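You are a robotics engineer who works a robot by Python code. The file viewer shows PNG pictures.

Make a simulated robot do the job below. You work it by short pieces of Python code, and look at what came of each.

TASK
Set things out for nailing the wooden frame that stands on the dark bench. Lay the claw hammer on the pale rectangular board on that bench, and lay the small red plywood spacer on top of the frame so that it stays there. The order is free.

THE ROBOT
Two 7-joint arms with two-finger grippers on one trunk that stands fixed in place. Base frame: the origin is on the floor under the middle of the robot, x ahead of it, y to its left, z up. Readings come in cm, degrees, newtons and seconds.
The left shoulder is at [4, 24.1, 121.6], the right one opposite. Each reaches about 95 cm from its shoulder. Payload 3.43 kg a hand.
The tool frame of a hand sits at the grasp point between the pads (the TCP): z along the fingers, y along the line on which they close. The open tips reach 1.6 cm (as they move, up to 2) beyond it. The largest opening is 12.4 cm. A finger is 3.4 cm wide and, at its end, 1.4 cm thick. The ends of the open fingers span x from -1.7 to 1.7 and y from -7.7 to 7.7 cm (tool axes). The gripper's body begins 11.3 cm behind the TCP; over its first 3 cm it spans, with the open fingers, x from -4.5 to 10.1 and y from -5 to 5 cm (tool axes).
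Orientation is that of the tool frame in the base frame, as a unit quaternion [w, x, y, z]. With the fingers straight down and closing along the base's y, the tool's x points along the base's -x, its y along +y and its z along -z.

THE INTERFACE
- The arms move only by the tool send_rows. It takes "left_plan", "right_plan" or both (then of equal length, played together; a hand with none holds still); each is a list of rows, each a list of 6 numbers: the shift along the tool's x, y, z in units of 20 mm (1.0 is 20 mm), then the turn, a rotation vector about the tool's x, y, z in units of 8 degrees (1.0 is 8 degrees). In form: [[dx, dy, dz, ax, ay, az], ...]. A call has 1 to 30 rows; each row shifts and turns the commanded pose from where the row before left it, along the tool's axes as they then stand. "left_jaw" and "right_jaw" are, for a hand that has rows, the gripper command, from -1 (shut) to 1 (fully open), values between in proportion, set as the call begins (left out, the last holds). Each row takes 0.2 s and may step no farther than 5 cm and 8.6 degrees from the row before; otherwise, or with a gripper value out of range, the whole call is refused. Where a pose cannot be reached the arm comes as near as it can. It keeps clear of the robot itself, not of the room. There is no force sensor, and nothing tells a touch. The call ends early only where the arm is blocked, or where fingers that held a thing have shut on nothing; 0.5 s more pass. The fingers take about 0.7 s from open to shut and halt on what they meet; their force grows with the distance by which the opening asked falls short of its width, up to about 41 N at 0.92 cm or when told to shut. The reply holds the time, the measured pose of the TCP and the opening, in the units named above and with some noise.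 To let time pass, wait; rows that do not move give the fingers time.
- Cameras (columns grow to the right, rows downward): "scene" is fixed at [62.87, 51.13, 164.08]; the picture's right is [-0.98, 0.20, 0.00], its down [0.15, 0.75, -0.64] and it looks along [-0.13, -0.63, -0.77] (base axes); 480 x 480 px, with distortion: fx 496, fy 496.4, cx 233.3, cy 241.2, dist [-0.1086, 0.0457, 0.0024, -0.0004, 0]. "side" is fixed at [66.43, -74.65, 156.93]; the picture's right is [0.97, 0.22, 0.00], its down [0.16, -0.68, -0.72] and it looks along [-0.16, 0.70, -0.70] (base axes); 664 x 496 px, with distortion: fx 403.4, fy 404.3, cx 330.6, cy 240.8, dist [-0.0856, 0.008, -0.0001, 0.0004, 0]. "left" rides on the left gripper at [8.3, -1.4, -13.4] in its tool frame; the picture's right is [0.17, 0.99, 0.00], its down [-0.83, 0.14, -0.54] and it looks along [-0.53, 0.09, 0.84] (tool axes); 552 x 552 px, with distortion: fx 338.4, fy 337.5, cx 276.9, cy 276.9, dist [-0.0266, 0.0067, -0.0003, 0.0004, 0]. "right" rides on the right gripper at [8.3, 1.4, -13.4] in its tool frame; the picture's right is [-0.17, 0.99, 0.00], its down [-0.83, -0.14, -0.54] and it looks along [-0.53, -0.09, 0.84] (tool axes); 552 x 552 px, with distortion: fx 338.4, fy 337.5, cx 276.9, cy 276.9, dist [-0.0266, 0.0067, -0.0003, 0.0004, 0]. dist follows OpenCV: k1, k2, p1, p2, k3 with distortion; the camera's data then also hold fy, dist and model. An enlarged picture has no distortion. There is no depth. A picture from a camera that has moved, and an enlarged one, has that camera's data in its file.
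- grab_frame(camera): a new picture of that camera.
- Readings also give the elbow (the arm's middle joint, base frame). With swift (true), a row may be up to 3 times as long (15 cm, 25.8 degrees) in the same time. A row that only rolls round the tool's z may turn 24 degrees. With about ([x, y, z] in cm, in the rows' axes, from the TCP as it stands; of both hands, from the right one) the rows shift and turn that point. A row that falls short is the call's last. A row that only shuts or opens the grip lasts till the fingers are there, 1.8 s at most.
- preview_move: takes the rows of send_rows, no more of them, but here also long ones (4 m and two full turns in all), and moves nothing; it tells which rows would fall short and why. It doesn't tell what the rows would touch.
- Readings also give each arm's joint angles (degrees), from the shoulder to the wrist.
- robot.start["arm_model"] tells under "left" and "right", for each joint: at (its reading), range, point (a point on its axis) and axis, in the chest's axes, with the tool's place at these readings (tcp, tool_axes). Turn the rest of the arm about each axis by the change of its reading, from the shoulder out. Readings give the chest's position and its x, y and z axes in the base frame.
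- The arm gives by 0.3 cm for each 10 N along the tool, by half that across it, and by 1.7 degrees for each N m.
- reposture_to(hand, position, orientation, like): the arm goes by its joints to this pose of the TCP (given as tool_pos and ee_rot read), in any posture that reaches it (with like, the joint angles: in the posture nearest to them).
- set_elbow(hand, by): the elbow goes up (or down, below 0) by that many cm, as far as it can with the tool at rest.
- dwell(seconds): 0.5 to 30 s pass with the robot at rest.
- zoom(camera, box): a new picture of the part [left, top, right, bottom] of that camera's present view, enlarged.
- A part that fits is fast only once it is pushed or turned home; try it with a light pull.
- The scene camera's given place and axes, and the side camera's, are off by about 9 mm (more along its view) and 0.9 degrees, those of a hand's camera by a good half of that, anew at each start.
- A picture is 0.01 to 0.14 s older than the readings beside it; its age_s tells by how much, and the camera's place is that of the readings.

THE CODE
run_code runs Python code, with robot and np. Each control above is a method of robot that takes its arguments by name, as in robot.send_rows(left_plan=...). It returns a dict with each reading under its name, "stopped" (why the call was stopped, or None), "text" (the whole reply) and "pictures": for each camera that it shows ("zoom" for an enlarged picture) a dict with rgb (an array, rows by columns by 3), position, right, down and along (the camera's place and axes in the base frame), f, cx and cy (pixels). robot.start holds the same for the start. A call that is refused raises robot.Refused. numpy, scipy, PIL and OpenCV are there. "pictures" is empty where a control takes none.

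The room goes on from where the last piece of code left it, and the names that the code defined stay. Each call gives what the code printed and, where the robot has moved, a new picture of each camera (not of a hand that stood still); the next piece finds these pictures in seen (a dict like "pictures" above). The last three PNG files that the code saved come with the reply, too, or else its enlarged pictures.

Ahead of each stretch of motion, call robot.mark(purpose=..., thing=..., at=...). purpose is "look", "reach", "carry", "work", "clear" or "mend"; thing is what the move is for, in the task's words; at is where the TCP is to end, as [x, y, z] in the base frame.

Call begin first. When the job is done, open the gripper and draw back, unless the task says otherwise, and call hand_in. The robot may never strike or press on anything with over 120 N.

Request:
begin()

```text
The code runs in /workdir/runs/start0.
clock: 0.0
left_tool_pos: [32.44, 10.17, 116.16]
left_ee_rot: [-0.002, -0.001, 1.0, -0.001]
left_gripper_width: 12.39
left_joint angles: [108.2, 34.8, -73.1, 126.9, -106.2, 127.0, -127.6]
left_elbow: [33.91, 42.56, 132.41]
right_tool_pos: [30.12, -15.68, 121.85]
right_ee_rot: [0.0, 0.001, 1.0, 0.001]
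right_gripper_width: 12.38
right_joint angles: [118.9, 44.1, -73.3, 126.7, -98.3, 132.0, -137.1]
right_elbow: [28.38, -47.52, 136.26]
chest position: [0.01, 0.02, 121.55]
chest axes: [[1.0, 0.0, 0.0], [0.0, 1.0, 0.0], [0.0, 0.0, 1.0]]
at 0 s; pictures: scene, right, left, side
```

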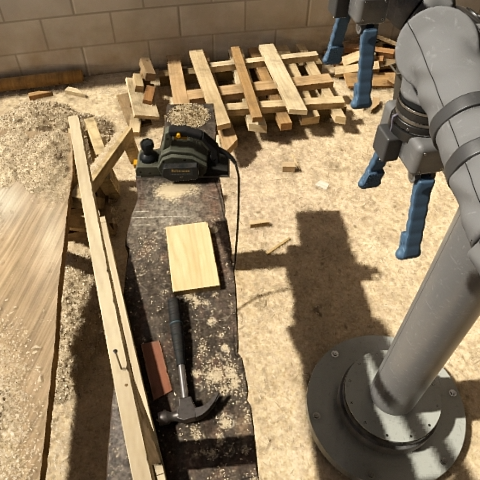

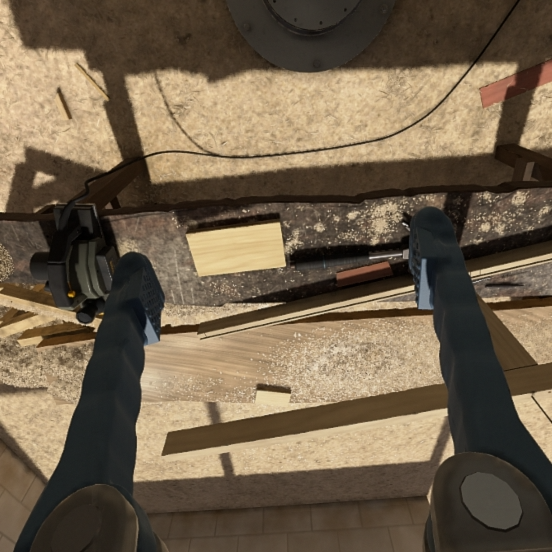

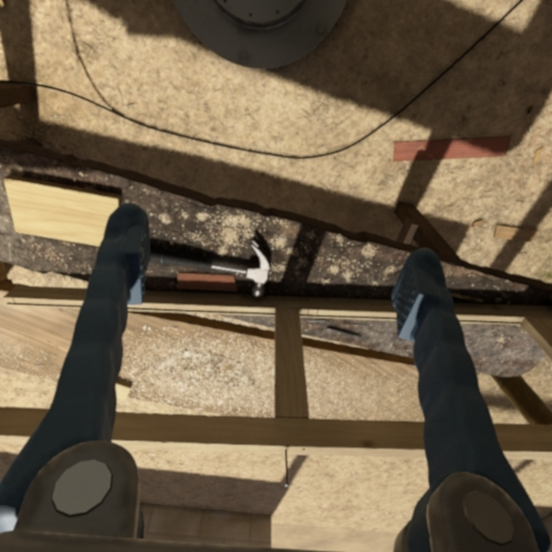

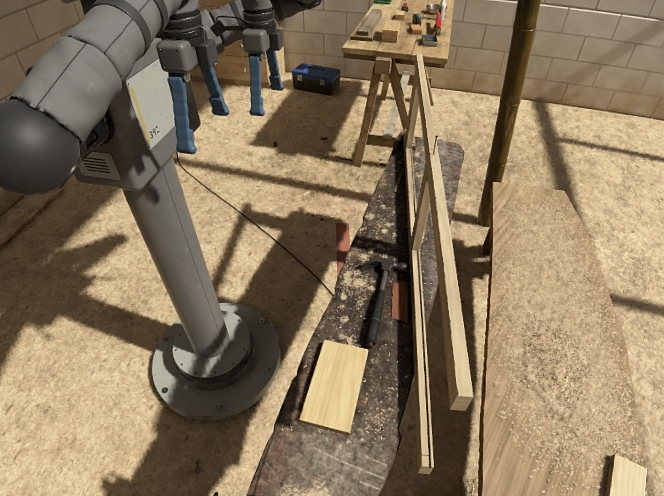

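```python
from PIL import Image
import cv2
print(robot.start.keys())
for k,p in robot.start['pictures'].items():
    print(k,{a:b for a,b in p.items() if a!='rgb'})
print(robot.start['arm_model'])
Z={}
def zm(cam,box,name):
    r=robot.zoom(camera=cam,box=box)
    p=r['pictures']['zoom']
    Z[name]=p
    Image.fromarray(p['rgb']).save(name+'.png')
    print(name,p['rgb'].shape,{a:b for a,b in p.items() if a!='rgb'})
    return p
zm('scene',[100,280,260,440],'sc1')
zm('side',[320,235,440,355],'si1')
zm('left',[130,190,300,360],'l1')
```

```text
dict_keys(['stopped', 'text', 'clock', 'left_tool_pos', 'left_ee_rot', 'left_gripper_width', 'left_joint angles', 'left_elbow', 'right_tool_pos', 'right_ee_rot', 'right_gripper_width', 'right_joint angles', 'right_elbow', 'chest position', 'chest axes', 'pictures', 'arm_model'])
scene {'position': array([ 62.87,  51.13, 164.08]), 'right': array([-0.9803,  0.1975,  0.    ]), 'down': array([ 0.1512,  0.7503, -0.6435]), 'along': array([-0.1271, -0.6309, -0.7654]), 'f': 496.0, 'cx': 233.3, 'cy': 241.2, 'fy': 496.4, 'dist': array([-0.1086,  0.0457,  0.0024, -0.0004,  0.    ]), 'model': 'radial', 'age_s': 0.127}
right {'position': array([ 21.82, -14.24, 135.45]), 'right': array([0.167 , 0.986 , 0.0017]), 'down': array([ 0.8306, -0.1416,  0.5386]), 'along': array([ 0.5313, -0.0886, -0.8425]), 'f': 338.4, 'cx': 276.9, 'cy': 276.9, 'fy': 337.5, 'dist': array([-0.0266,  0.0067, -0.0003,  0.0004,  0.    ]), 'model': 'radial', 'age_s': 0.113}
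left {'position': array([ 24.17,   8.8 , 129.33]), 'right': array([-1.674e-01,  9.859e-01,  3.000e-04]), 'down': array([0.8303, 0.1409, 0.5394]), 'along': array([ 0.5317,  0.0905, -0.8421]), 'f': 338.4, 'cx': 276.9, 'cy': 276.9, 'fy': 337.5, 'dist': array([-0.0266,  0.0067, -0.0003,  0.0004,  0.    ]), 'model': 'radial', 'age_s': 0.101}
side {'position': array([ 66.43, -74.65, 156.93]), 'right': array([0.9748, 0.2229, 0.    ]), 'down': array([ 0.1555, -0.68  , -0.7165]), 'along': array([-0.1597,  0.6985, -0.6976]), 'f': 403.4, 'cx': 330.6, 'cy': 240.8, 'fy': 404.3, 'dist': array([-0.0856,  0.008 , -0.0001,  0.0004,  0.    ]), 'model': 'radial', 'age_s': 0.114}
{'left': {'at': [108.18, 34.83, -73.12, 126.92, -106.19, 127.04, -127.63], 'range': [[-66.0, 170.0], [-23.0, 147.0], [-147.0, 147.0], [2.0, 144.0], [-164.0, 164.0], [-164.0, 164.0], [-172.0, 172.0]], 'point': [[4.0, 16.83, 0.0], [4.0, 24.12, 0.0], [12.57, 30.4, 2.81], [33.9, 42.59, 10.77], [35.32, 32.21, 14.41], [32.47, 10.24, 19.01], [32.46, 10.23, 13.51]], 'axis': [[0.0, -1.0, 0.0], [-0.312, 0.0, 0.9501], [-0.7799, -0.5712, -0.2561], [0.4561, -0.2384, -0.8574], [0.1258, 0.9711, -0.203], [0.6854, 0.5306, 0.4988], [0.0009, 0.0015, 1.0]], 'slides': [False, False, False, False, False, False, False], 'tcp': [32.45, 10.2, -5.49], 'tool_axes': [[-1.0, -0.0018, 0.0009], [-0.0018, 1.0, -0.0015], [-0.0009, -0.0015, -1.0]]}, 'right': {'at': [118.94, 44.11, -73.3, 126.67, -98.33, 132.01, -137.14], 'range': [[-66.0, 170.0], [-23.0, 147.0], [-147.0, 147.0], [2.0, 144.0], [-164.0, 164.0], [-164.0, 164.0], [-172.0, 172.0]], 'point': [[4.0, -16.84, 0.0], [4.0, -24.13, 0.0], [10.9, -31.77, 3.82], [28.4, -47.47, 14.52], [30.61, -37.63, 19.15], [30.18, -15.75, 24.88], [30.18, -15.74, 19.38]], 'axis': [[0.0, -1.0, 0.0], [0.4839, 0.0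, -0.8751], [0.6284, -0.696, 0.3474], [-0.6385, -0.2064, 0.7414], [-0.0188, 0.9673, 0.253], [-0.5886, 0.6361, -0.4989], [-0.0006, 0.0014, -1.0]], 'slides': [False, False, False, False, False, False, False], 'tcp': [30.17, -15.71, 0.38], 'tool_axes': [[-1.0, 0.0012, 0.0006], [0.0012, 1.0, 0.0014], [-0.0006, 0.0014, -1.0]]}}
sc1 (480, 480, 3) {'position': array([ 62.87,  51.13, 164.08]), 'right': array([-0.9803,  0.1975,  0.    ]), 'down': array([ 0.1512,  0.7503, -0.6435]), 'along': array([-0.1271, -0.6309, -0.7654]), 'f': 1452.6, 'cx': 399.6, 'cy': -113.7, 'age_s': 0.127}
si1 (498, 664, 3) {'position': array([ 66.43, -74.65, 156.93]), 'right': array([0.9748, 0.2229, 0.    ]), 'down': array([ 0.1555, -0.68  , -0.7165]), 'along': array([-0.1597,  0.6985, -0.6976]), 'f': 1656.7, 'cx': 126.3, 'cy': 23.7, 'age_s': 0.114}
l1 (552, 552, 3) {'position': array([ 24.17,   8.8 , 129.33]), 'right': array([-1.674e-01,  9.859e-01,  3.000e-04]), 'down': array([0.8303, 0.1409, 0.5394]), 'along': array([ 0.5317,  0.0905, -0.8421]), 'f': 1088.5, 'cx': 476.6, 'cy': 281.9, 'age_s': 0.101}
at 0 s; pictures: sc1.png, si1.png, l1.png
```

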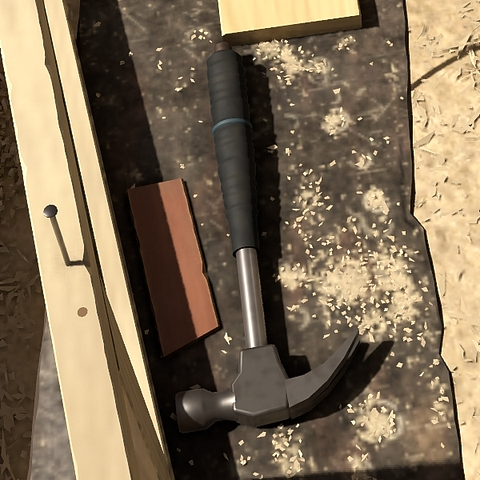

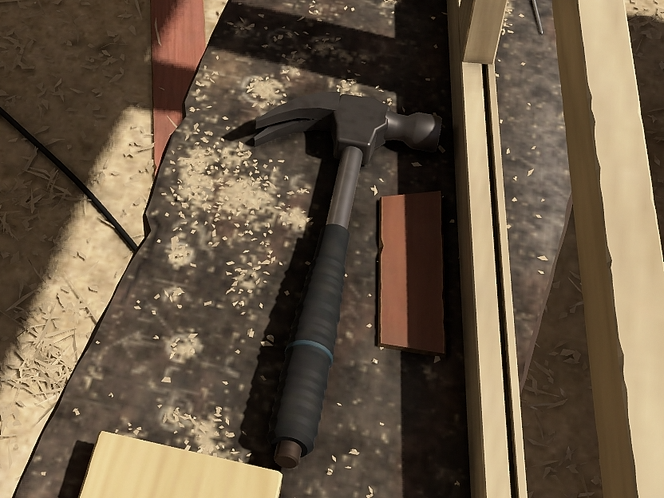

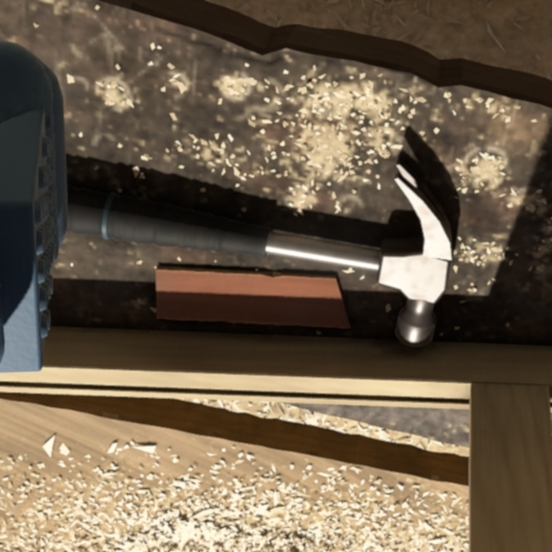

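```python
zm('scene',[130,190,260,320],'sc2')
zm('side',[280,320,420,460],'si2')
zm('right',[170,160,430,420],'r1')
```

```text
sc2 (480, 480, 3) {'position': array([ 62.87,  51.13, 164.08]), 'right': array([-0.9803,  0.1975,  0.    ]), 'down': array([ 0.1512,  0.7503, -0.6435]), 'along': array([-0.1271, -0.6309, -0.7654]), 'f': 1820.8, 'cx': 381.5, 'cy': 189.3, 'age_s': 0.127}
si2 (498, 664, 3) {'position': array([ 66.43, -74.65, 156.93]), 'right': array([0.9748, 0.2229, 0.    ]), 'down': array([ 0.1555, -0.68  , -0.7165]), 'along': array([-0.1597,  0.6985, -0.6976]), 'f': 1373.7, 'cx': 263.7, 'cy': -270.1, 'age_s': 0.114}
r1 (552, 552, 3) {'position': array([ 21.82, -14.24, 135.45]), 'right': array([0.167 , 0.986 , 0.0017]), 'down': array([ 0.8306, -0.1416,  0.5386]), 'along': array([ 0.5313, -0.0886, -0.8425]), 'f': 710.5, 'cx': 226.9, 'cy': 247.7, 'age_s': 0.113}
at 0 s; pictures: sc2.png, si2.png, r1.png
```

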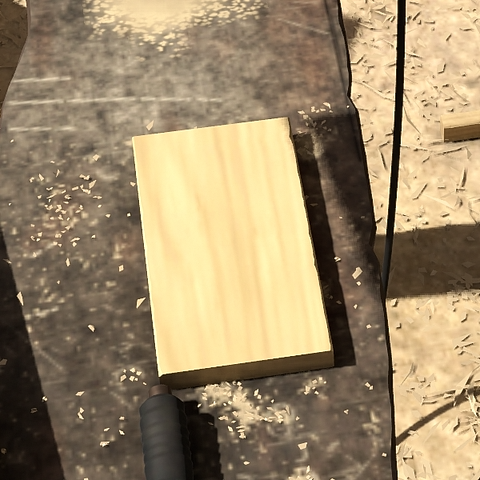

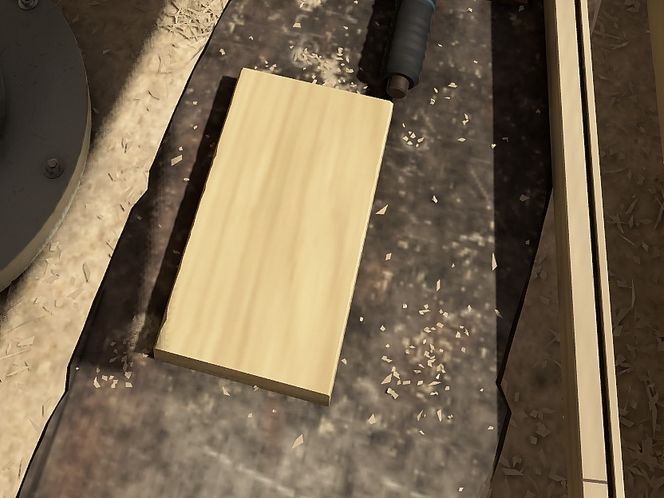

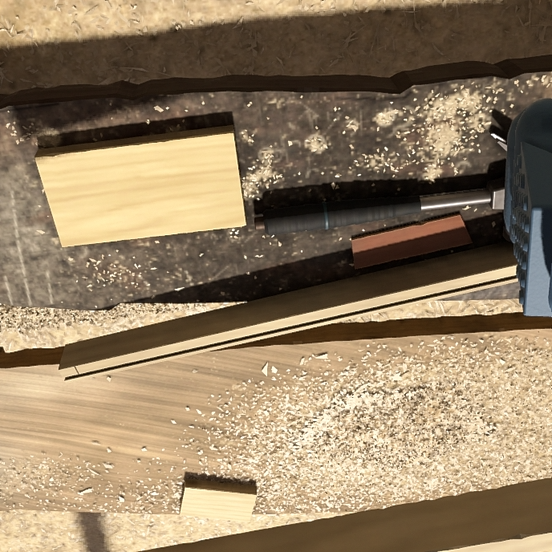

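```python
zm('scene',[0,100,380,480],'sc3')
zm('side',[350,30,520,260],'si3')
zm('side',[350,250,520,490],'si4')
```

```text
sc3 (480, 480, 3) {'position': array([ 62.87,  51.13, 164.08]), 'right': array([-0.9803,  0.1975,  0.    ]), 'down': array([ 0.1512,  0.7503, -0.6435]), 'along': array([-0.1271, -0.6309, -0.7654]), 'f': 604.2, 'cx': 295.7, 'cy': 177.9, 'age_s': 0.127}
si3 (498, 664, 3) {'position': array([ 66.43, -74.65, 156.93]), 'right': array([0.9748, 0.2229, 0.    ]), 'down': array([ 0.1555, -0.68  , -0.7165]), 'along': array([-0.1597,  0.6985, -0.6976]), 'f': 839.2, 'cx': 106.0, 'cy': 457.2, 'age_s': 0.114}
si4 (498, 664, 3) {'position': array([ 66.43, -74.65, 156.93]), 'right': array([0.9748, 0.2229, 0.    ]), 'down': array([ 0.1555, -0.68  , -0.7165]), 'along': array([-0.1597,  0.6985, -0.6976]), 'f': 792.3, 'cx': 116.5, 'cy': -18.1, 'age_s': 0.114}
at 0 s; pictures: sc3.png, si3.png, si4.png
```

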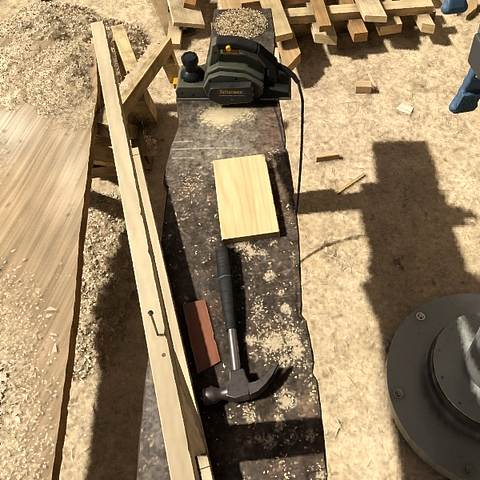

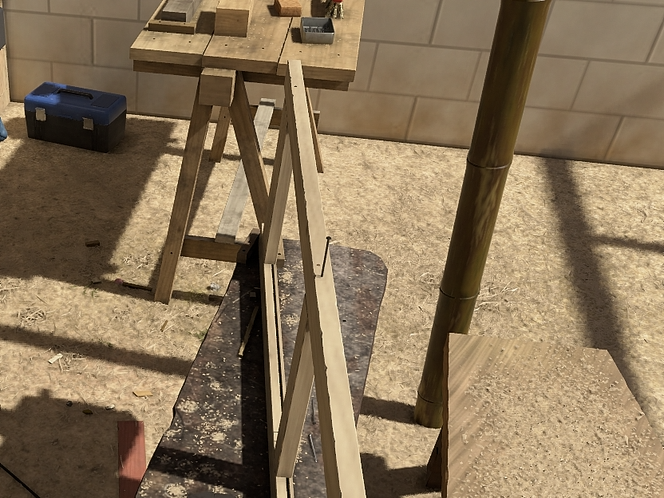

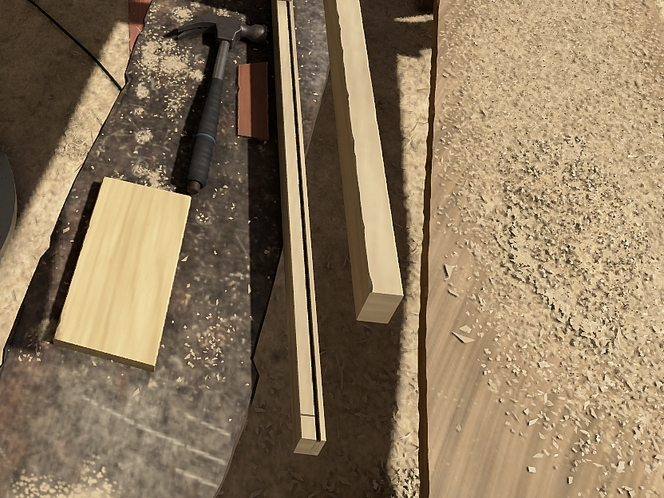

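```python
for k,p in robot.start['pictures'].items(): Z[k+'0']=p
def ray(p,uv):
    u,v=uv
    fy=p.get('fy',p['f'])
    if 'dist' in p:
        K=np.array([[p['f'],0,p['cx']],[0,fy,p['cy']],[0,0,1]])
        x,y=cv2.undistortPoints(np.array([[[u,v]]],float),K,np.array(p['dist']))[0,0]
    else:
        x=(u-p['cx'])/p['f'];y=(v-p['cy'])/fy
    d=np.array(p['right'])*x+np.array(p['down'])*y+np.array(p['along'])
    return np.array(p['position'],float),d/np.linalg.norm(d)
def proj(p,P):
    d=np.array(P,float)-p['position']
    x,y,z=d@p['right'],d@p['down'],d@p['along']
    x/=z;y/=z
    if 'dist' in p:
        k1,k2,p1,p2,k3=p['dist'];r2=x*x+y*y;s=1+k1*r2+k2*r2*r2+k3*r2**3
        x,y=x*s+2*p1*x*y+p2*(r2+2*x*x),y*s+p1*(r2+2*y*y)+2*p2*x*y
    return np.array([p['cx']+p['f']*x,p['cy']+p.get('fy',p['f'])*y])
def tri(obs):
    A=np.zeros((3,3));b=np.zeros(3);R=[]
    for n,uv in obs.items():
        o,d=ray(Z[n],uv);M=np.eye(3)-np.outer(d,d);A+=M;b+=M@o;R.append((o,M))
    P=np.linalg.solve(A,b)
    return P,[round(float(np.linalg.norm(M@(P-o))),2) for o,M in R]
def onz(n,uv,z):
    o,d=ray(Z[n] if isinstance(n,str) else n,uv);return o+d*(z-o[2])/d[2]
OBS={
'bA':dict(sc2=(133,137),si2=(329,394),r1=(62,247)),
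'bB':dict(sc2=(288,117),si2=(155,348),r1=(36,157)),
'bC':dict(sc2=(332,350),si2=(242,68),r1=(233,132)),
'bD':dict(sc2=(160,375),si2=(392,102),r1=(246,226)),
'sA':dict(sc1=(128,187),si1=(444,352),l1=(157,318),r1=(355,268)),
'sB':dict(sc1=(183,179),si1=(380,345),l1=(157,268),r1=(352,240)),
'sC':dict(sc1=(219,326),si1=(382,196),l1=(336,277),r1=(460,215)),
'sD':dict(sc1=(164,356),si1=(441,191),l1=(349,328),r1=(472,242)),
'hgripend':dict(sc1=(245,249),si1=(338,226),l1=(269,243),r1=(421,203)),
'hneck':dict(sc1=(256,348),si1=(352,149),l1=(381,260)),
'hbutt':dict(sc1=(221,46),si1=(287,461),r1=(255,221)),
'topendL':dict(sc3=(102,22),si4=(369,292)),
'topendR':dict(sc3=(91,25),si4=(402,295)),
'nailhead':dict(sc1=(50,211),si3=(329,238),left0=(287,485)),
'nailfoot':dict(sc1=(68,263),si3=(322,276)),
'hole':dict(sc1=(82,312),si3=(318,264)),
}
np.set_printoptions(precision=2,suppress=True)
for k,o in OBS.items(): print(k,*tri(o))
```

```text
bA [ 63.22 -40.74  63.74] [0.45, 0.21, 0.52]
bB [ 51.5  -40.37  63.64] [0.34, 0.33, 0.35]
bC [ 52.15 -18.51  63.96] [0.2, 0.28, 0.23]
bD [ 63.87 -18.84  64.04] [0.29, 0.21, 0.39]
sA [72.92 -6.74 63.04] [0.29, 0.07, 0.16, 0.13]
sB [68.74 -6.83 62.76] [0.38, 0.18, 0.15, 0.31]
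sC [67.29  5.91 63.09] [0.22, 0.07, 0.06, 0.23]
sD [71.44  7.35 63.11] [0.26, 0.07, 0.14, 0.12]
hgripend [64.46  1.14 64.41] [0.03, 0.11, 0.08, 0.07]
hneck [64.61  8.82 64.3 ] [0.11, 0.05, 0.08]
hbutt [ 64.   -17.81  63.59] [0.12, 0.12, 0.12]
topendL [ 78.92 -44.95  99.22] [0.01, 0.01]
topendR [ 81.09 -44.63  99.14] [0.24, 0.24]
nailhead [ 72.14  18.44 106.06] [0.18, 0.15, 0.09]
nailfoot [ 72.23  18.49 100.89] [0.15, 0.15]
hole [ 71.67  21.08 100.97] [0.09, 0.09]
at 0 s; pictures: none, as the robot has not moved
```

```python
zm('scene',[120,330,200,410],'sc4')
zm('side',[365,268,445,330],'si5')
zm('side',[150,30,290,160],'si6')
```

```text
sc4 (480, 480, 3) {'position': array([ 62.87,  51.13, 164.08]), 'right': array([-0.98,  0.2 ,  0.  ]), 'down': array([ 0.15,  0.75, -0.64]), 'along': array([-0.13, -0.63, -0.77]), 'f': 2897.5, 'cx': 673.5, 'cy': -519.6, 'age_s': 0.127}
si5 (498, 664, 3) {'position': array([ 66.43, -74.65, 156.93]), 'right': array([0.97, 0.22, 0.  ]), 'down': array([ 0.16, -0.68, -0.72]), 'along': array([-0.16,  0.7 , -0.7 ]), 'f': 3197.2, 'cx': -262.9, 'cy': -215.6, 'age_s': 0.114}
si6 (498, 664, 3) {'position': array([ 66.43, -74.65, 156.93]), 'right': array([0.97, 0.22, 0.  ]), 'down': array([ 0.16, -0.68, -0.72]), 'along': array([-0.16,  0.7 , -0.7 ]), 'f': 1449.2, 'cx': 743.9, 'cy': 788.6, 'age_s': 0.114}
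at 0 s; pictures: sc4.png, si5.png, si6.png
```

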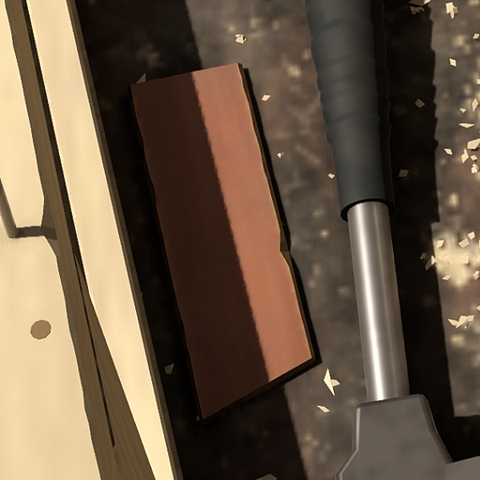

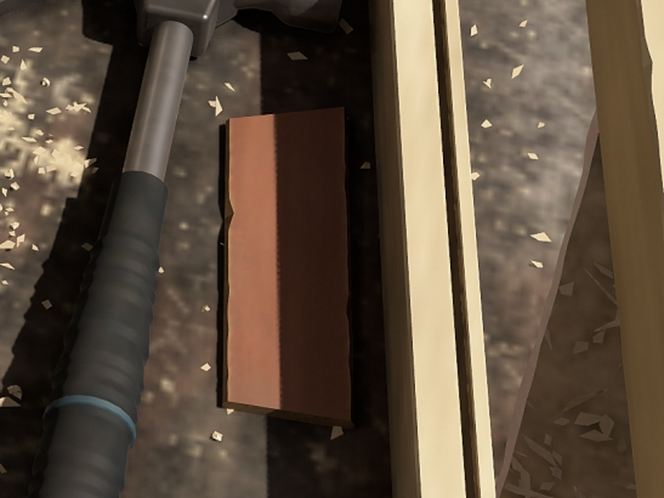

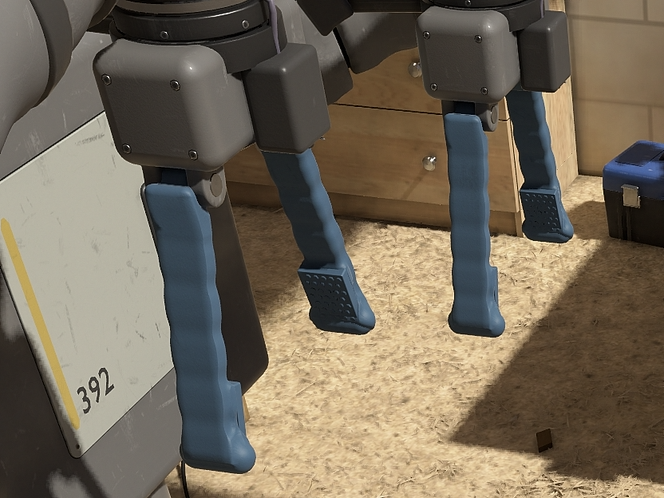

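```python
zm('left',[160,235,252,327],'l2')
zm('right',[320,230,412,322],'r2')
zm('scene',[320,100,480,260],'sc5')
```

```text
l2 (552, 552, 3) {'position': array([ 24.17,   8.8 , 129.33]), 'right': array([-0.17,  0.99,  0.  ]), 'down': array([0.83, 0.14, 0.54]), 'along': array([ 0.53,  0.09, -0.84]), 'f': 2018.3, 'cx': 700.3, 'cy': 251.2, 'age_s': 0.101}
r2 (552, 552, 3) {'position': array([ 21.82, -14.24, 135.45]), 'right': array([0.17, 0.99, 0.  ]), 'down': array([ 0.83, -0.14,  0.54]), 'along': array([ 0.53, -0.09, -0.84]), 'f': 2016.6, 'cx': -256.8, 'cy': 281.1, 'age_s': 0.113}
sc5 (480, 480, 3) {'position': array([ 62.87,  51.13, 164.08]), 'right': array([-0.98,  0.2 ,  0.  ]), 'down': array([ 0.15,  0.75, -0.64]), 'along': array([-0.13, -0.63, -0.77]), 'f': 1412.2, 'cx': -247.9, 'cy': 421.5, 'age_s': 0.127}
at 0 s; pictures: l2.png, r2.png, sc5.png
```

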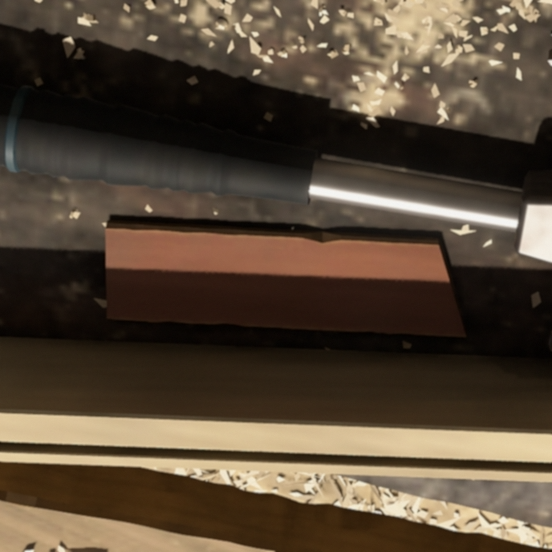

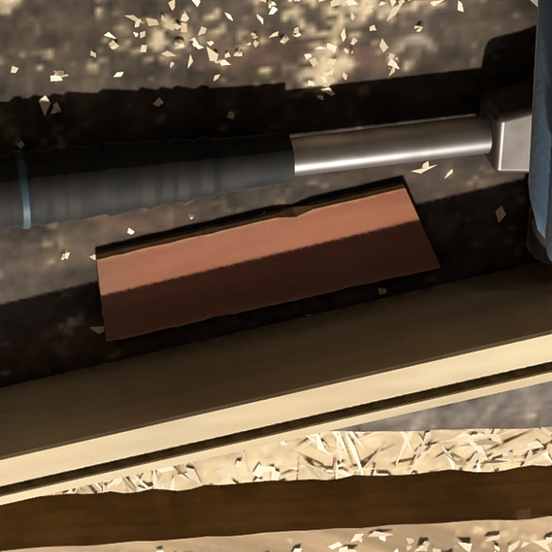

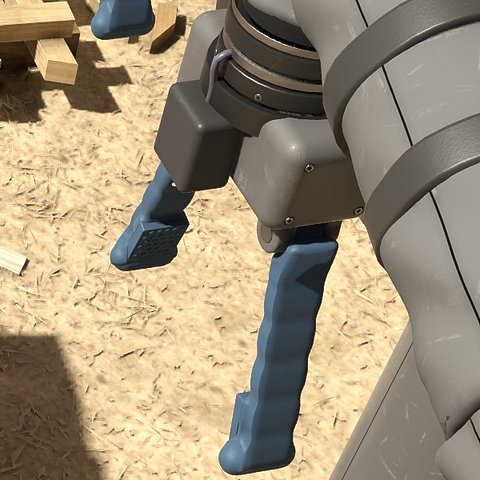

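```python
zm('side',[160,85,240,160],'si7')
zm('scene',[345,140,425,220],'sc6')
zm('scene',[310,10,410,110],'sc7')
```

```text
si7 (498, 664, 3) {'position': array([ 66.43, -74.65, 156.93]), 'right': array([0.97, 0.22, 0.  ]), 'down': array([ 0.16, -0.68, -0.72]), 'along': array([-0.16,  0.7 , -0.7 ]), 'f': 2548.8, 'cx': 1175.5, 'cy': 1011.5, 'age_s': 0.114}
sc6 (480, 480, 3) {'position': array([ 62.87,  51.13, 164.08]), 'right': array([-0.98,  0.2 ,  0.  ]), 'down': array([ 0.15,  0.75, -0.64]), 'along': array([-0.13, -0.63, -0.77]), 'f': 2849.4, 'cx': -645.6, 'cy': 598.8, 'age_s': 0.127}
sc7 (480, 480, 3) {'position': array([ 62.87,  51.13, 164.08]), 'right': array([-0.98,  0.2 ,  0.  ]), 'down': array([ 0.15,  0.75, -0.64]), 'along': array([-0.13, -0.63, -0.77]), 'f': 2214.6, 'cx': -343.0, 'cy': 1072.6, 'age_s': 0.127}
at 0 s; pictures: si7.png, sc6.png, sc7.png
```

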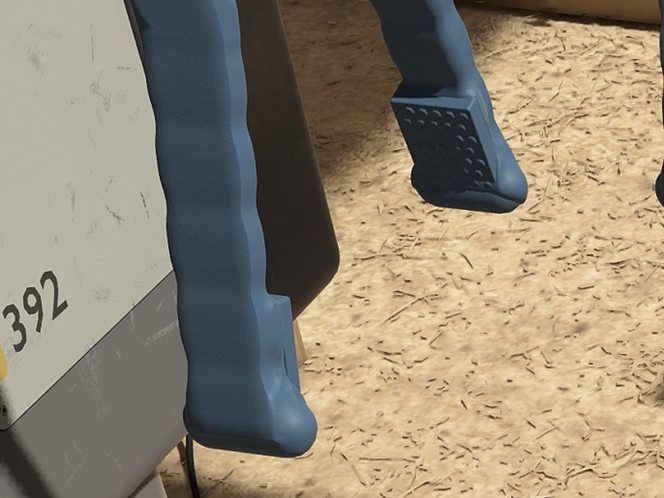

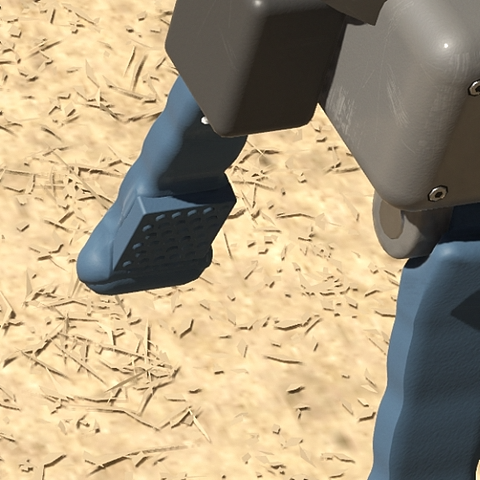

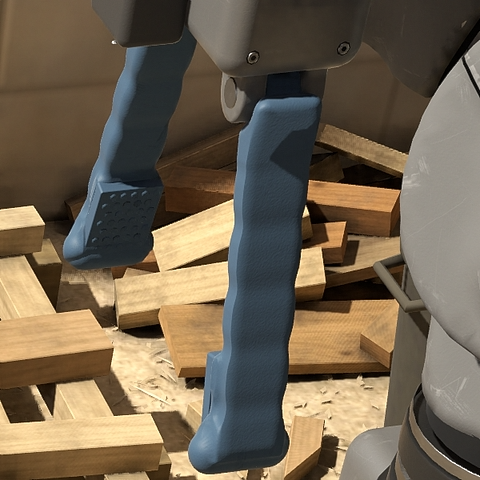

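```python
zm('right',[70,235,200,365],'r3')
zm('right',[380,195,510,325],'r4')
zm('left',[365,230,495,360],'l3')
```

```text
r3 (552, 552, 3) {'position': array([ 21.82, -14.24, 135.45]), 'right': array([0.17, 0.99, 0.  ]), 'down': array([ 0.83, -0.14,  0.54]), 'along': array([ 0.53, -0.09, -0.84]), 'f': 1412.1, 'cx': 873.5, 'cy': 177.8, 'age_s': 0.113}
r4 (552, 552, 3) {'position': array([ 21.82, -14.24, 135.45]), 'right': array([0.17, 0.99, 0.  ]), 'down': array([ 0.83, -0.14,  0.54]), 'along': array([ 0.53, -0.09, -0.84]), 'f': 1409.4, 'cx': -430.4, 'cy': 347.1, 'age_s': 0.113}
l3 (552, 552, 3) {'position': array([ 24.17,   8.8 , 129.33]), 'right': array([-0.17,  0.99,  0.  ]), 'down': array([0.83, 0.14, 0.54]), 'along': array([ 0.53,  0.09, -0.84]), 'f': 1413.0, 'cx': -368.5, 'cy': 199.0, 'age_s': 0.101}
at 0 s; pictures: r3.png, r4.png, l3.png
```

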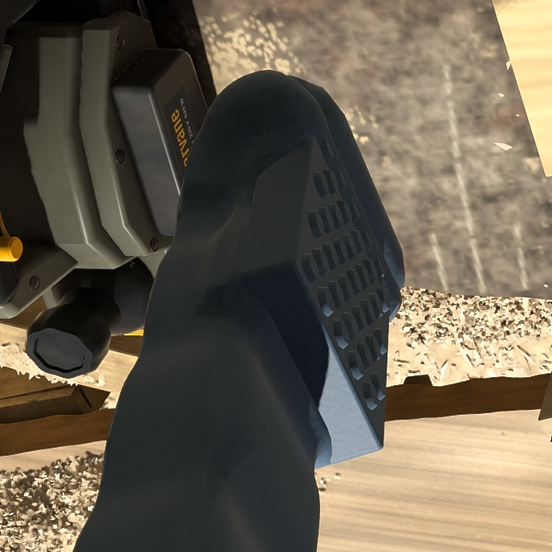

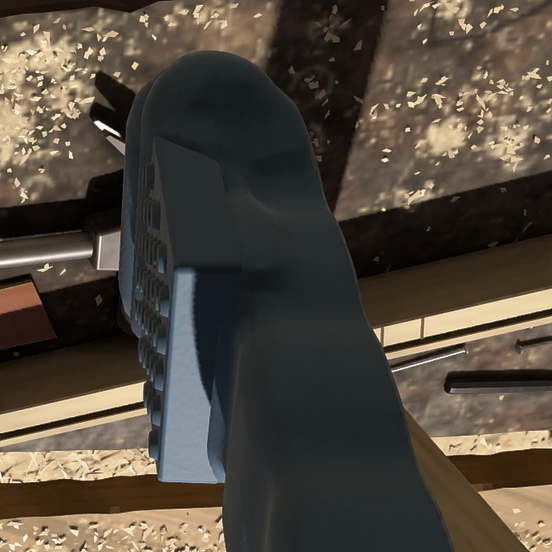

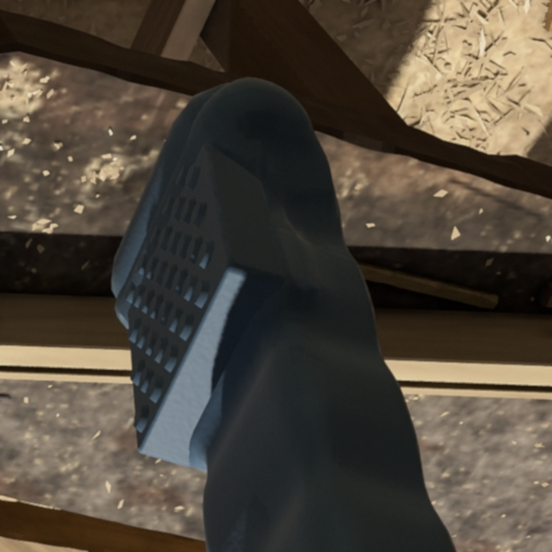

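```python
from scipy.spatial.transform import Rotation as Rot
from scipy.optimize import least_squares, minimize
AM=robot.start['arm_model']; CH=np.array(robot.start['chest position'])
def fk(hand,q,full=False):
    m=AM[hand]; R=np.eye(3); t=np.zeros(3); pts=[]
    for i in range(7):
        p=np.array(m['point'][i]); a=np.array(m['axis'][i]); a=a/np.linalg.norm(a)
        pts.append(R@p+t+CH)
        Ri=Rot.from_rotvec(a*np.radians(q[i]-m['at'][i])).as_matrix()
        t=R@(p-Ri@p)+t; R=R@Ri
    P=R@np.array(m['tcp'])+t+CH; T=R@np.array(m['tool_axes']).T
    return (P,T,np.array(pts)) if full else (P,T)
for e in [2,5,10,15,20,25,30,40,60]:
    q=list(AM['left']['at']);q[3]=e
    ds=[]
    for q5 in range(-160,161,40):
        q[4]=q5
        P,T,pts=fk('left',q,True); ds.append(np.linalg.norm(pts[5]-pts[1]))
    print(e,np.array(ds))
m=AM['left']
a=np.array(m['axis']);p=np.array(m['point'])
print('angle 5-6',np.degrees(np.arccos(a[4]@a[5])),'6-7',np.degrees(np.arccos(a[5]@a[6])))
print(onz('scene0',(180,181),62.3),onz('scene0',(140,176),62.3),onz('scene0',(228,176),62.3))
```

```text
2 [69.99 69.99 69.99 69.99 69.99 69.99 69.99 69.99 69.99]
5 [70.1 70.1 70.1 70.1 70.1 70.1 70.1 70.1 70.1]
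10 [70.17 70.17 70.17 70.17 70.17 70.17 70.17 70.17 70.17]
15 [70.11 70.11 70.11 70.11 70.11 70.11 70.11 70.11 70.11]
20 [69.92 69.92 69.92 69.92 69.92 69.92 69.92 69.92 69.92]
25 [69.59 69.59 69.59 69.59 69.59 69.59 69.59 69.59 69.59]
30 [69.13 69.13 69.13 69.13 69.14 69.13 69.13 69.13 69.13]
40 [67.82 67.82 67.82 67.83 67.83 67.83 67.82 67.82 67.82]
60 [63.67 63.67 63.68 63.68 63.68 63.68 63.67 63.67 63.67]
angle 5-6 59.984611437758886 6-7 59.985922913145764
[ 56.97 -59.02  62.3 ] [ 68.62 -63.71  62.3 ] [ 42.46 -58.31  62.3 ]
at 0 s; pictures: none, as the robot has not moved
```

```python
zm('side',[400,380,510,480],'si8')
zm('scene',[45,100,125,180],'sc8')
zm('scene',[80,320,160,400],'sc9')
```

```text
si8 (498, 664, 3) {'position': array([ 66.43, -74.65, 156.93]), 'right': array([0.97, 0.22, 0.  ]), 'down': array([ 0.16, -0.68, -0.72]), 'along': array([-0.16,  0.7 , -0.7 ]), 'f': 1822.4, 'cx': -252.5, 'cy': -635.5, 'age_s': 0.114}
sc8 (480, 480, 3) {'position': array([ 62.87,  51.13, 164.08]), 'right': array([-0.98,  0.2 ,  0.  ]), 'down': array([ 0.15,  0.75, -0.64]), 'along': array([-0.13, -0.63, -0.77]), 'f': 2837.6, 'cx': 1103.8, 'cy': 830.9, 'age_s': 0.127}
sc9 (480, 480, 3) {'position': array([ 62.87,  51.13, 164.08]), 'right': array([-0.98,  0.2 ,  0.  ]), 'down': array([ 0.15,  0.75, -0.64]), 'along': array([-0.13, -0.63, -0.77]), 'f': 2882.3, 'cx': 907.5, 'cy': -458.9, 'age_s': 0.127}
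at 0 s; pictures: si8.png, sc8.png, sc9.png
```

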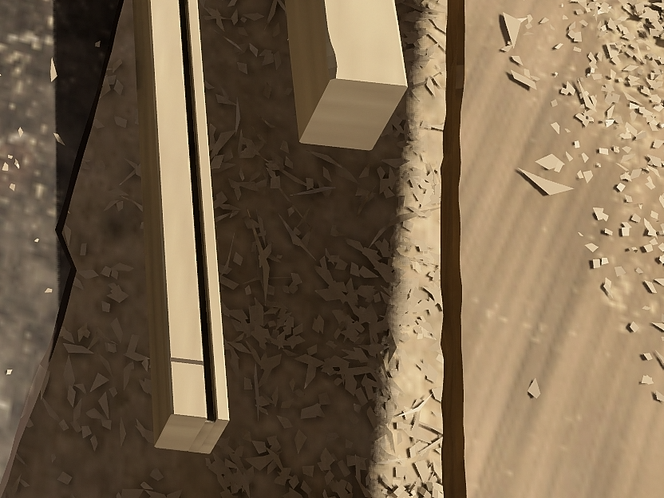

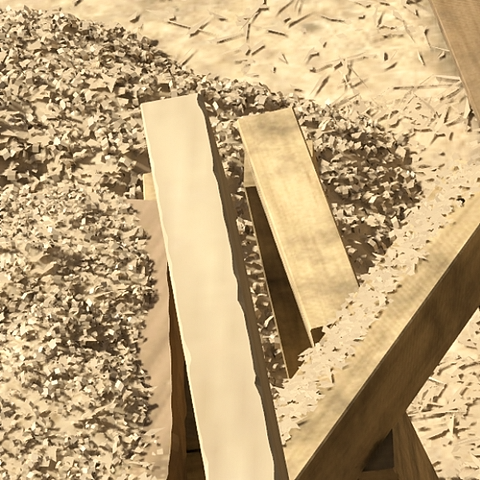

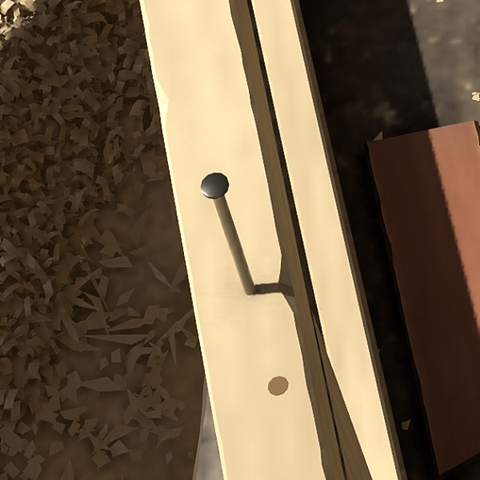

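```python
zm('right',[140,310,300,470],'r5')
zm('left',[240,400,335,495],'l4')
zm('side',[395,120,475,182],'si9')
```

```text
r5 (552, 552, 3) {'position': array([ 21.82, -14.24, 135.45]), 'right': array([0.17, 0.99, 0.  ]), 'down': array([ 0.83, -0.14,  0.54]), 'along': array([ 0.53, -0.09, -0.84]), 'f': 1146.6, 'cx': 471.4, 'cy': -112.6, 'age_s': 0.113}
l4 (552, 552, 3) {'position': array([ 24.17,   8.8 , 129.33]), 'right': array([-0.17,  0.99,  0.  ]), 'down': array([0.83, 0.14, 0.54]), 'along': array([ 0.53,  0.09, -0.84]), 'f': 1920.4, 'cx': 215.3, 'cy': -703.3, 'age_s': 0.101}
si9 (498, 664, 3) {'position': array([ 66.43, -74.65, 156.93]), 'right': array([0.97, 0.22, 0.  ]), 'down': array([ 0.16, -0.68, -0.72]), 'along': array([-0.16,  0.7 , -0.7 ]), 'f': 3142.0, 'cx': -492.8, 'cy': 956.6, 'age_s': 0.114}
at 0 s; pictures: r5.png, l4.png, si9.png
```

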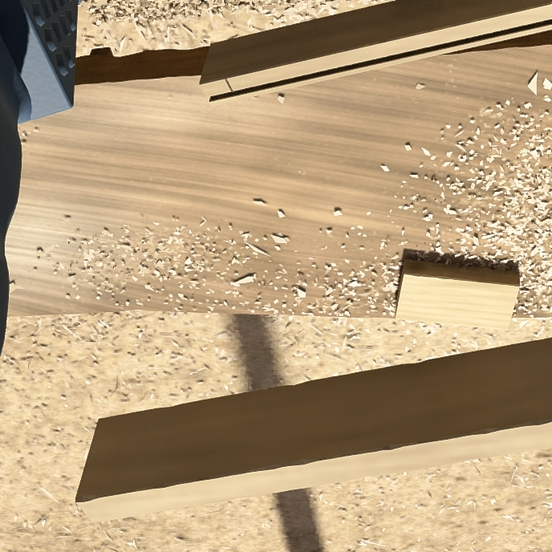

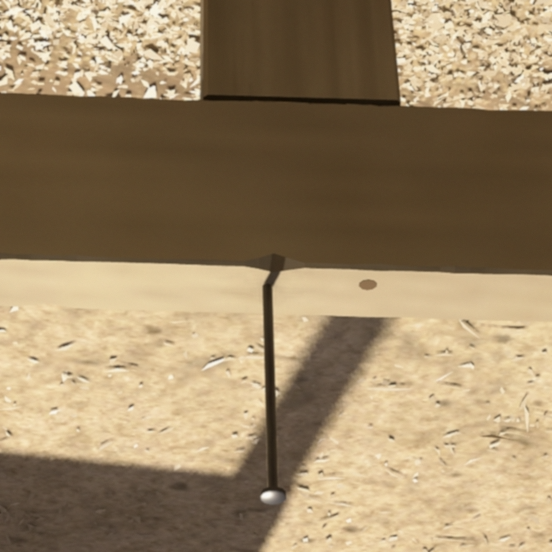

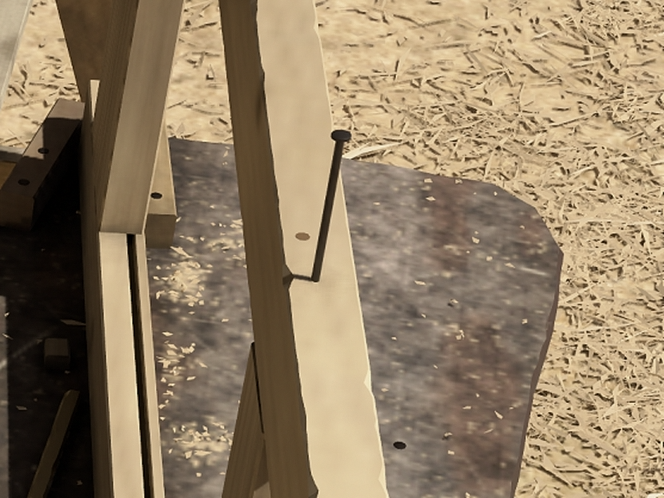

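```python
def q2R(q): return Rot.from_quat([q[1],q[2],q[3],q[0]]).as_matrix()
def R2q(R):
    x,y,z,w=Rot.from_matrix(R).as_quat(); return [w,x,y,z]
def camof(n):
    if n.startswith('sc'): return 'scene'
    if n.startswith('si'): return 'side'
    return 'left' if n.startswith('l') else 'right'
OBS={
'bA':dict(sc2=(133,137),si2=(329,394),r1=(62,247)),
'bB':dict(sc2=(288,117),si2=(155,348),r1=(36,157)),
'bC':dict(sc2=(332,350),si2=(242,68),r1=(233,132)),
'bD':dict(sc2=(160,375),si2=(392,102),r1=(246,226)),
'sA':dict(sc4=(132,85),si5=(351,419),l2=(107,319),r2=(106,341)),
'sB':dict(sc4=(239,64),si5=(227,402),l2=(106,229),r2=(97,260)),
'sC':dict(sc4=(313,358),si5=(229,118),l2=(441,245),r2=(404,187)),
'sD':dict(sc4=(199,417),si5=(344,107),l2=(465,336),r2=(439,268)),
'c1':dict(si5=(336,433),l2=(100,303),r2=(97,329)),
'c2':dict(sc4=(168,369),si5=(365,165),l2=(407,345),r2=(382,291)),
'c3':dict(sc4=(240,38),si5=(216,436),l2=(74,214),r2=(65,256)),
'c4':dict(sc4=(266,97),si5=(205,367),l2=(148,208),r2=(128,232)),
'c5':dict(sc4=(280,155),si5=(207,308),l2=(218,212),r2=(191,217)),
'c6':dict(sc4=(329,382),si5=(215,105),l2=(462,231),r2=(425,168)),
'c7':dict(sc4=(323,409),si5=(223,85),l2=(488,243),r2=(451,171)),
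'topendL':dict(sc8=(197,93),si8=(331,79),r5=(76,501)),
'topendR':dict(sc8=(140,103),si8=(406,86),r5=(96,521)),
'topendB':dict(si8=(299,143),r5=(98,419)),
'botL':dict(si8=(170,414),r5=(200,84)),
'botR':dict(si8=(229,420),r5=(213,105)),
'botB':dict(si8=(154,447),r5=(210,43)),
'nailhead':dict(sc9=(215,185),si9=(341,135),l4=(273,496)),
'nailfoot':dict(sc9=(250,290),si9=(316,279),l4=(268,287)),
'hole':dict(sc9=(278,385.5),si9=(302,236.5),l4=(368,284.5)),
}
PADS=[('right',1,-1,'r3',(297,256)),('right',-1,-1,'r3',(383,448)),('right',1,1,'r4',(175,266)),('right',-1,1,'r4',(159,481)),
('right',1,1,'si7',(391,98)),('right',-1,1,'si7',(474,97)),('right',-1,-1,'si7',(290,296)),
('right',-1,-1,'sc7',(101,192)),('right',1,-1,'sc7',(163,186)),('right',-1,1,'sc7',(208,352)),
('left',-1,-1,'sc6',(143,213)),('left',1,-1,'sc6',(237,201)),('left',-1,1,'sc5',(238,393)),
('left',1,1,'l3',(227,267)),('left',-1,1,'l3',(139,452)),
('left',1,1,'si6',(520,189)),('left',-1,1,'si6',(553,189)),('left',-1,-1,'si6',(497,267))]
CAMS=['scene','side','left','right']
H0={h:((np.array(robot.start[h+'_tool_pos'])+np.array(AM[h]['tcp'])+np.array([0,0,121.58]))/2,q2R(robot.start[h+'_ee_rot'])) for h in ['left','right']}
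def corr(p,c):
    # c: shift (cam axes, cm), rotvec (cam axes, deg)
    A=np.array([p['right'],p['down'],p['along']],float).T
    B=A@Rot.from_rotvec(np.radians(c[3:])).as_matrix()
    q={k:v for k,v in p.items() if k!='rgb'}
    q['position']=np.array(p['position'])+A@c[:3]; q['right'],q['down'],q['along']=B.T
    return q
LEVEL=[['bA','bB','bC','bD'],['sA','sB','sC','sD'],['c1','c2','c3','c4','c5','c6','c7'],['topendL','topendR','nailfoot','hole'],['botL','botR']]
SIG={}
def bundle(verbose=True):
    global CAL,PT
    names=list(OBS)
    x0=np.concatenate([np.zeros(24),[1.2,5.5,-2]]+[tri(OBS[k])[0] for k in names])
    used=set(n for o in OBS.values() for n in o)|set(p[3] for p in PADS)
    def res(x,lab=False):
        C={c:x[6*i:6*i+6] for i,c in enumerate(CAMS)}
        pad=x[24:27];P={k:x[27+3*i:30+3*i] for i,k in enumerate(names)}
        V={n:corr(Z[n],C[camof(n)]) for n in used}
        r=[];L=[]
        for c in CAMS:
            s=1 if c in('scene','side') else .55
            r+=list(C[c]/(s*np.array([.5,.5,.8,.55,.55,.55])));L+=[c]*6
        for k in names:
            for n,uv in OBS[k].items():
                r+=list((proj(V[n],P[k])-uv)/SIG.get(n,1.5));L+=[k+n]*2
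        for h,sx,sy,n,uv in PADS:
            W=H0[h][0]+H0[h][1]@(pad*[sx,sy,1])
            dist=np.linalg.norm(W-Z[n]['position'])
            r+=list((proj(V[n],W)-uv)/(0.12*Z[n]['f']/dist));L+=['pad'+n]*2
        for g in LEVEL:
            zs=np.array([P[k][2] for k in g]);r+=list((zs-zs.mean())/0.05);L+=['lev']*len(g)
        return (np.array(r),L) if lab else np.array(r)
    s=least_squares(res,x0)
    x=s.x;CAL={c:x[6*i:6*i+6] for i,c in enumerate(CAMS)};PT={k:x[27+3*i:30+3*i] for i,k in enumerate(names)}
    cov=np.linalg.inv(s.jac.T@s.jac);sd=np.sqrt(np.diag(cov))
    if verbose:
        print('cost',s.cost,len(s.fun)-len(x),'pad',x[24:27])
        for c in CAMS: print(c,CAL[c])
        for i,k in enumerate(names): print(k,PT[k],sd[27+3*i:30+3*i])
        r,L=res(x,True);print([(l,round(v,1)) for l,v in zip(L,r) if abs(v)>2])
bundle()
def cv(n): return corr(Z[n],CAL[camof(n)])
```

```text
cost 37.370993805971175 138 pad [ 1.22  5.59 -2.08]
scene [-0.36 -0.03 -2.44  0.24  0.09  0.32]
side [ 0.31  0.18  0.05 -0.15  0.15  0.09]
left [-0.06  0.16  0.22  0.07  0.    0.18]
right [-0.19 -0.12  0.4  -0.07  0.   -0.02]
bA [ 63.54 -41.12  63.86] [0.23 0.17 0.39]
bB [ 51.75 -40.74  63.85] [0.21 0.17 0.39]
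bC [ 52.47 -18.84  63.85] [0.2  0.12 0.39]
bD [ 64.26 -19.21  63.85] [0.22 0.13 0.39]
sA [73.56 -6.97 62.41] [0.24 0.11 0.39]
sB [69.28 -7.09 62.37] [0.22 0.11 0.39]
sC [67.87  5.81 62.38] [0.22 0.12 0.39]
sD [72.15  7.25 62.4 ] [0.23 0.12 0.39]
c1 [73.15 -7.34 62.  ] [0.24 0.11 0.39]
c2 [73.19  4.96 62.01] [0.23 0.12 0.39]
c3 [69.08 -8.4  62.02] [0.22 0.11 0.39]
c4 [68.35 -5.59 62.  ] [0.22 0.11 0.39]
c5 [68.1  -2.93 61.98] [0.22 0.11 0.39]
c6 [67.34  6.67 62.  ] [0.21 0.12 0.39]
c7 [67.64  7.71 62.04] [0.22 0.12 0.39]
topendL [ 79.23 -45.9  100.46] [0.21 0.16 0.28]
topendR [ 81.47 -45.63 100.46] [0.22 0.16 0.28]
topendB [ 79.17 -45.98  95.74] [0.22 0.17 0.3 ]
botL [ 79.58 -45.92  66.86] [0.27 0.19 0.39]
botR [ 82.11 -45.58  66.85] [0.28 0.19 0.39]
botB [ 79.58 -45.96  62.07] [0.28 0.19 0.42]
nailhead [ 72.89  18.34 105.74] [0.15 0.11 0.27]
nailfoot [ 73.03  18.37 100.47] [0.16 0.12 0.28]
hole [ 72.5   20.97 100.45] [0.16 0.12 0.28]
[('scene', np.float64(-3.0)), ('c7si5', np.float64(2.5)), ('padsi7', np.float64(2.5))]
at 0 s; pictures: none, as the robot has not moved
```

```python
def show(n,box,s,name,g=0.5,pts=None):
    im=(Z[n] if isinstance(n,str) else n)['rgb'][box[1]:box[3],box[0]:box[2]]
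    im=(255*(im/255.)**g).astype(np.uint8)
    im=cv2.resize(im,None,fx=s,fy=s,interpolation=cv2.INTER_CUBIC)
    if pts is not None:
        for u,v in pts: cv2.circle(im,(int(round((u-box[0]+.5)*s-.5)),int(round((v-box[1]+.5)*s-.5))),2,(0,255,0),-1)
    Image.fromarray(im).save(name+'.png')
show('si5',[200,330,440,470],4,'a')
show('l2',[60,190,300,440],4,'b')
show('sc4',[120,300,360,470],4,'c')
```

```text
at 0 s; pictures: a.png, b.png, c.png
```

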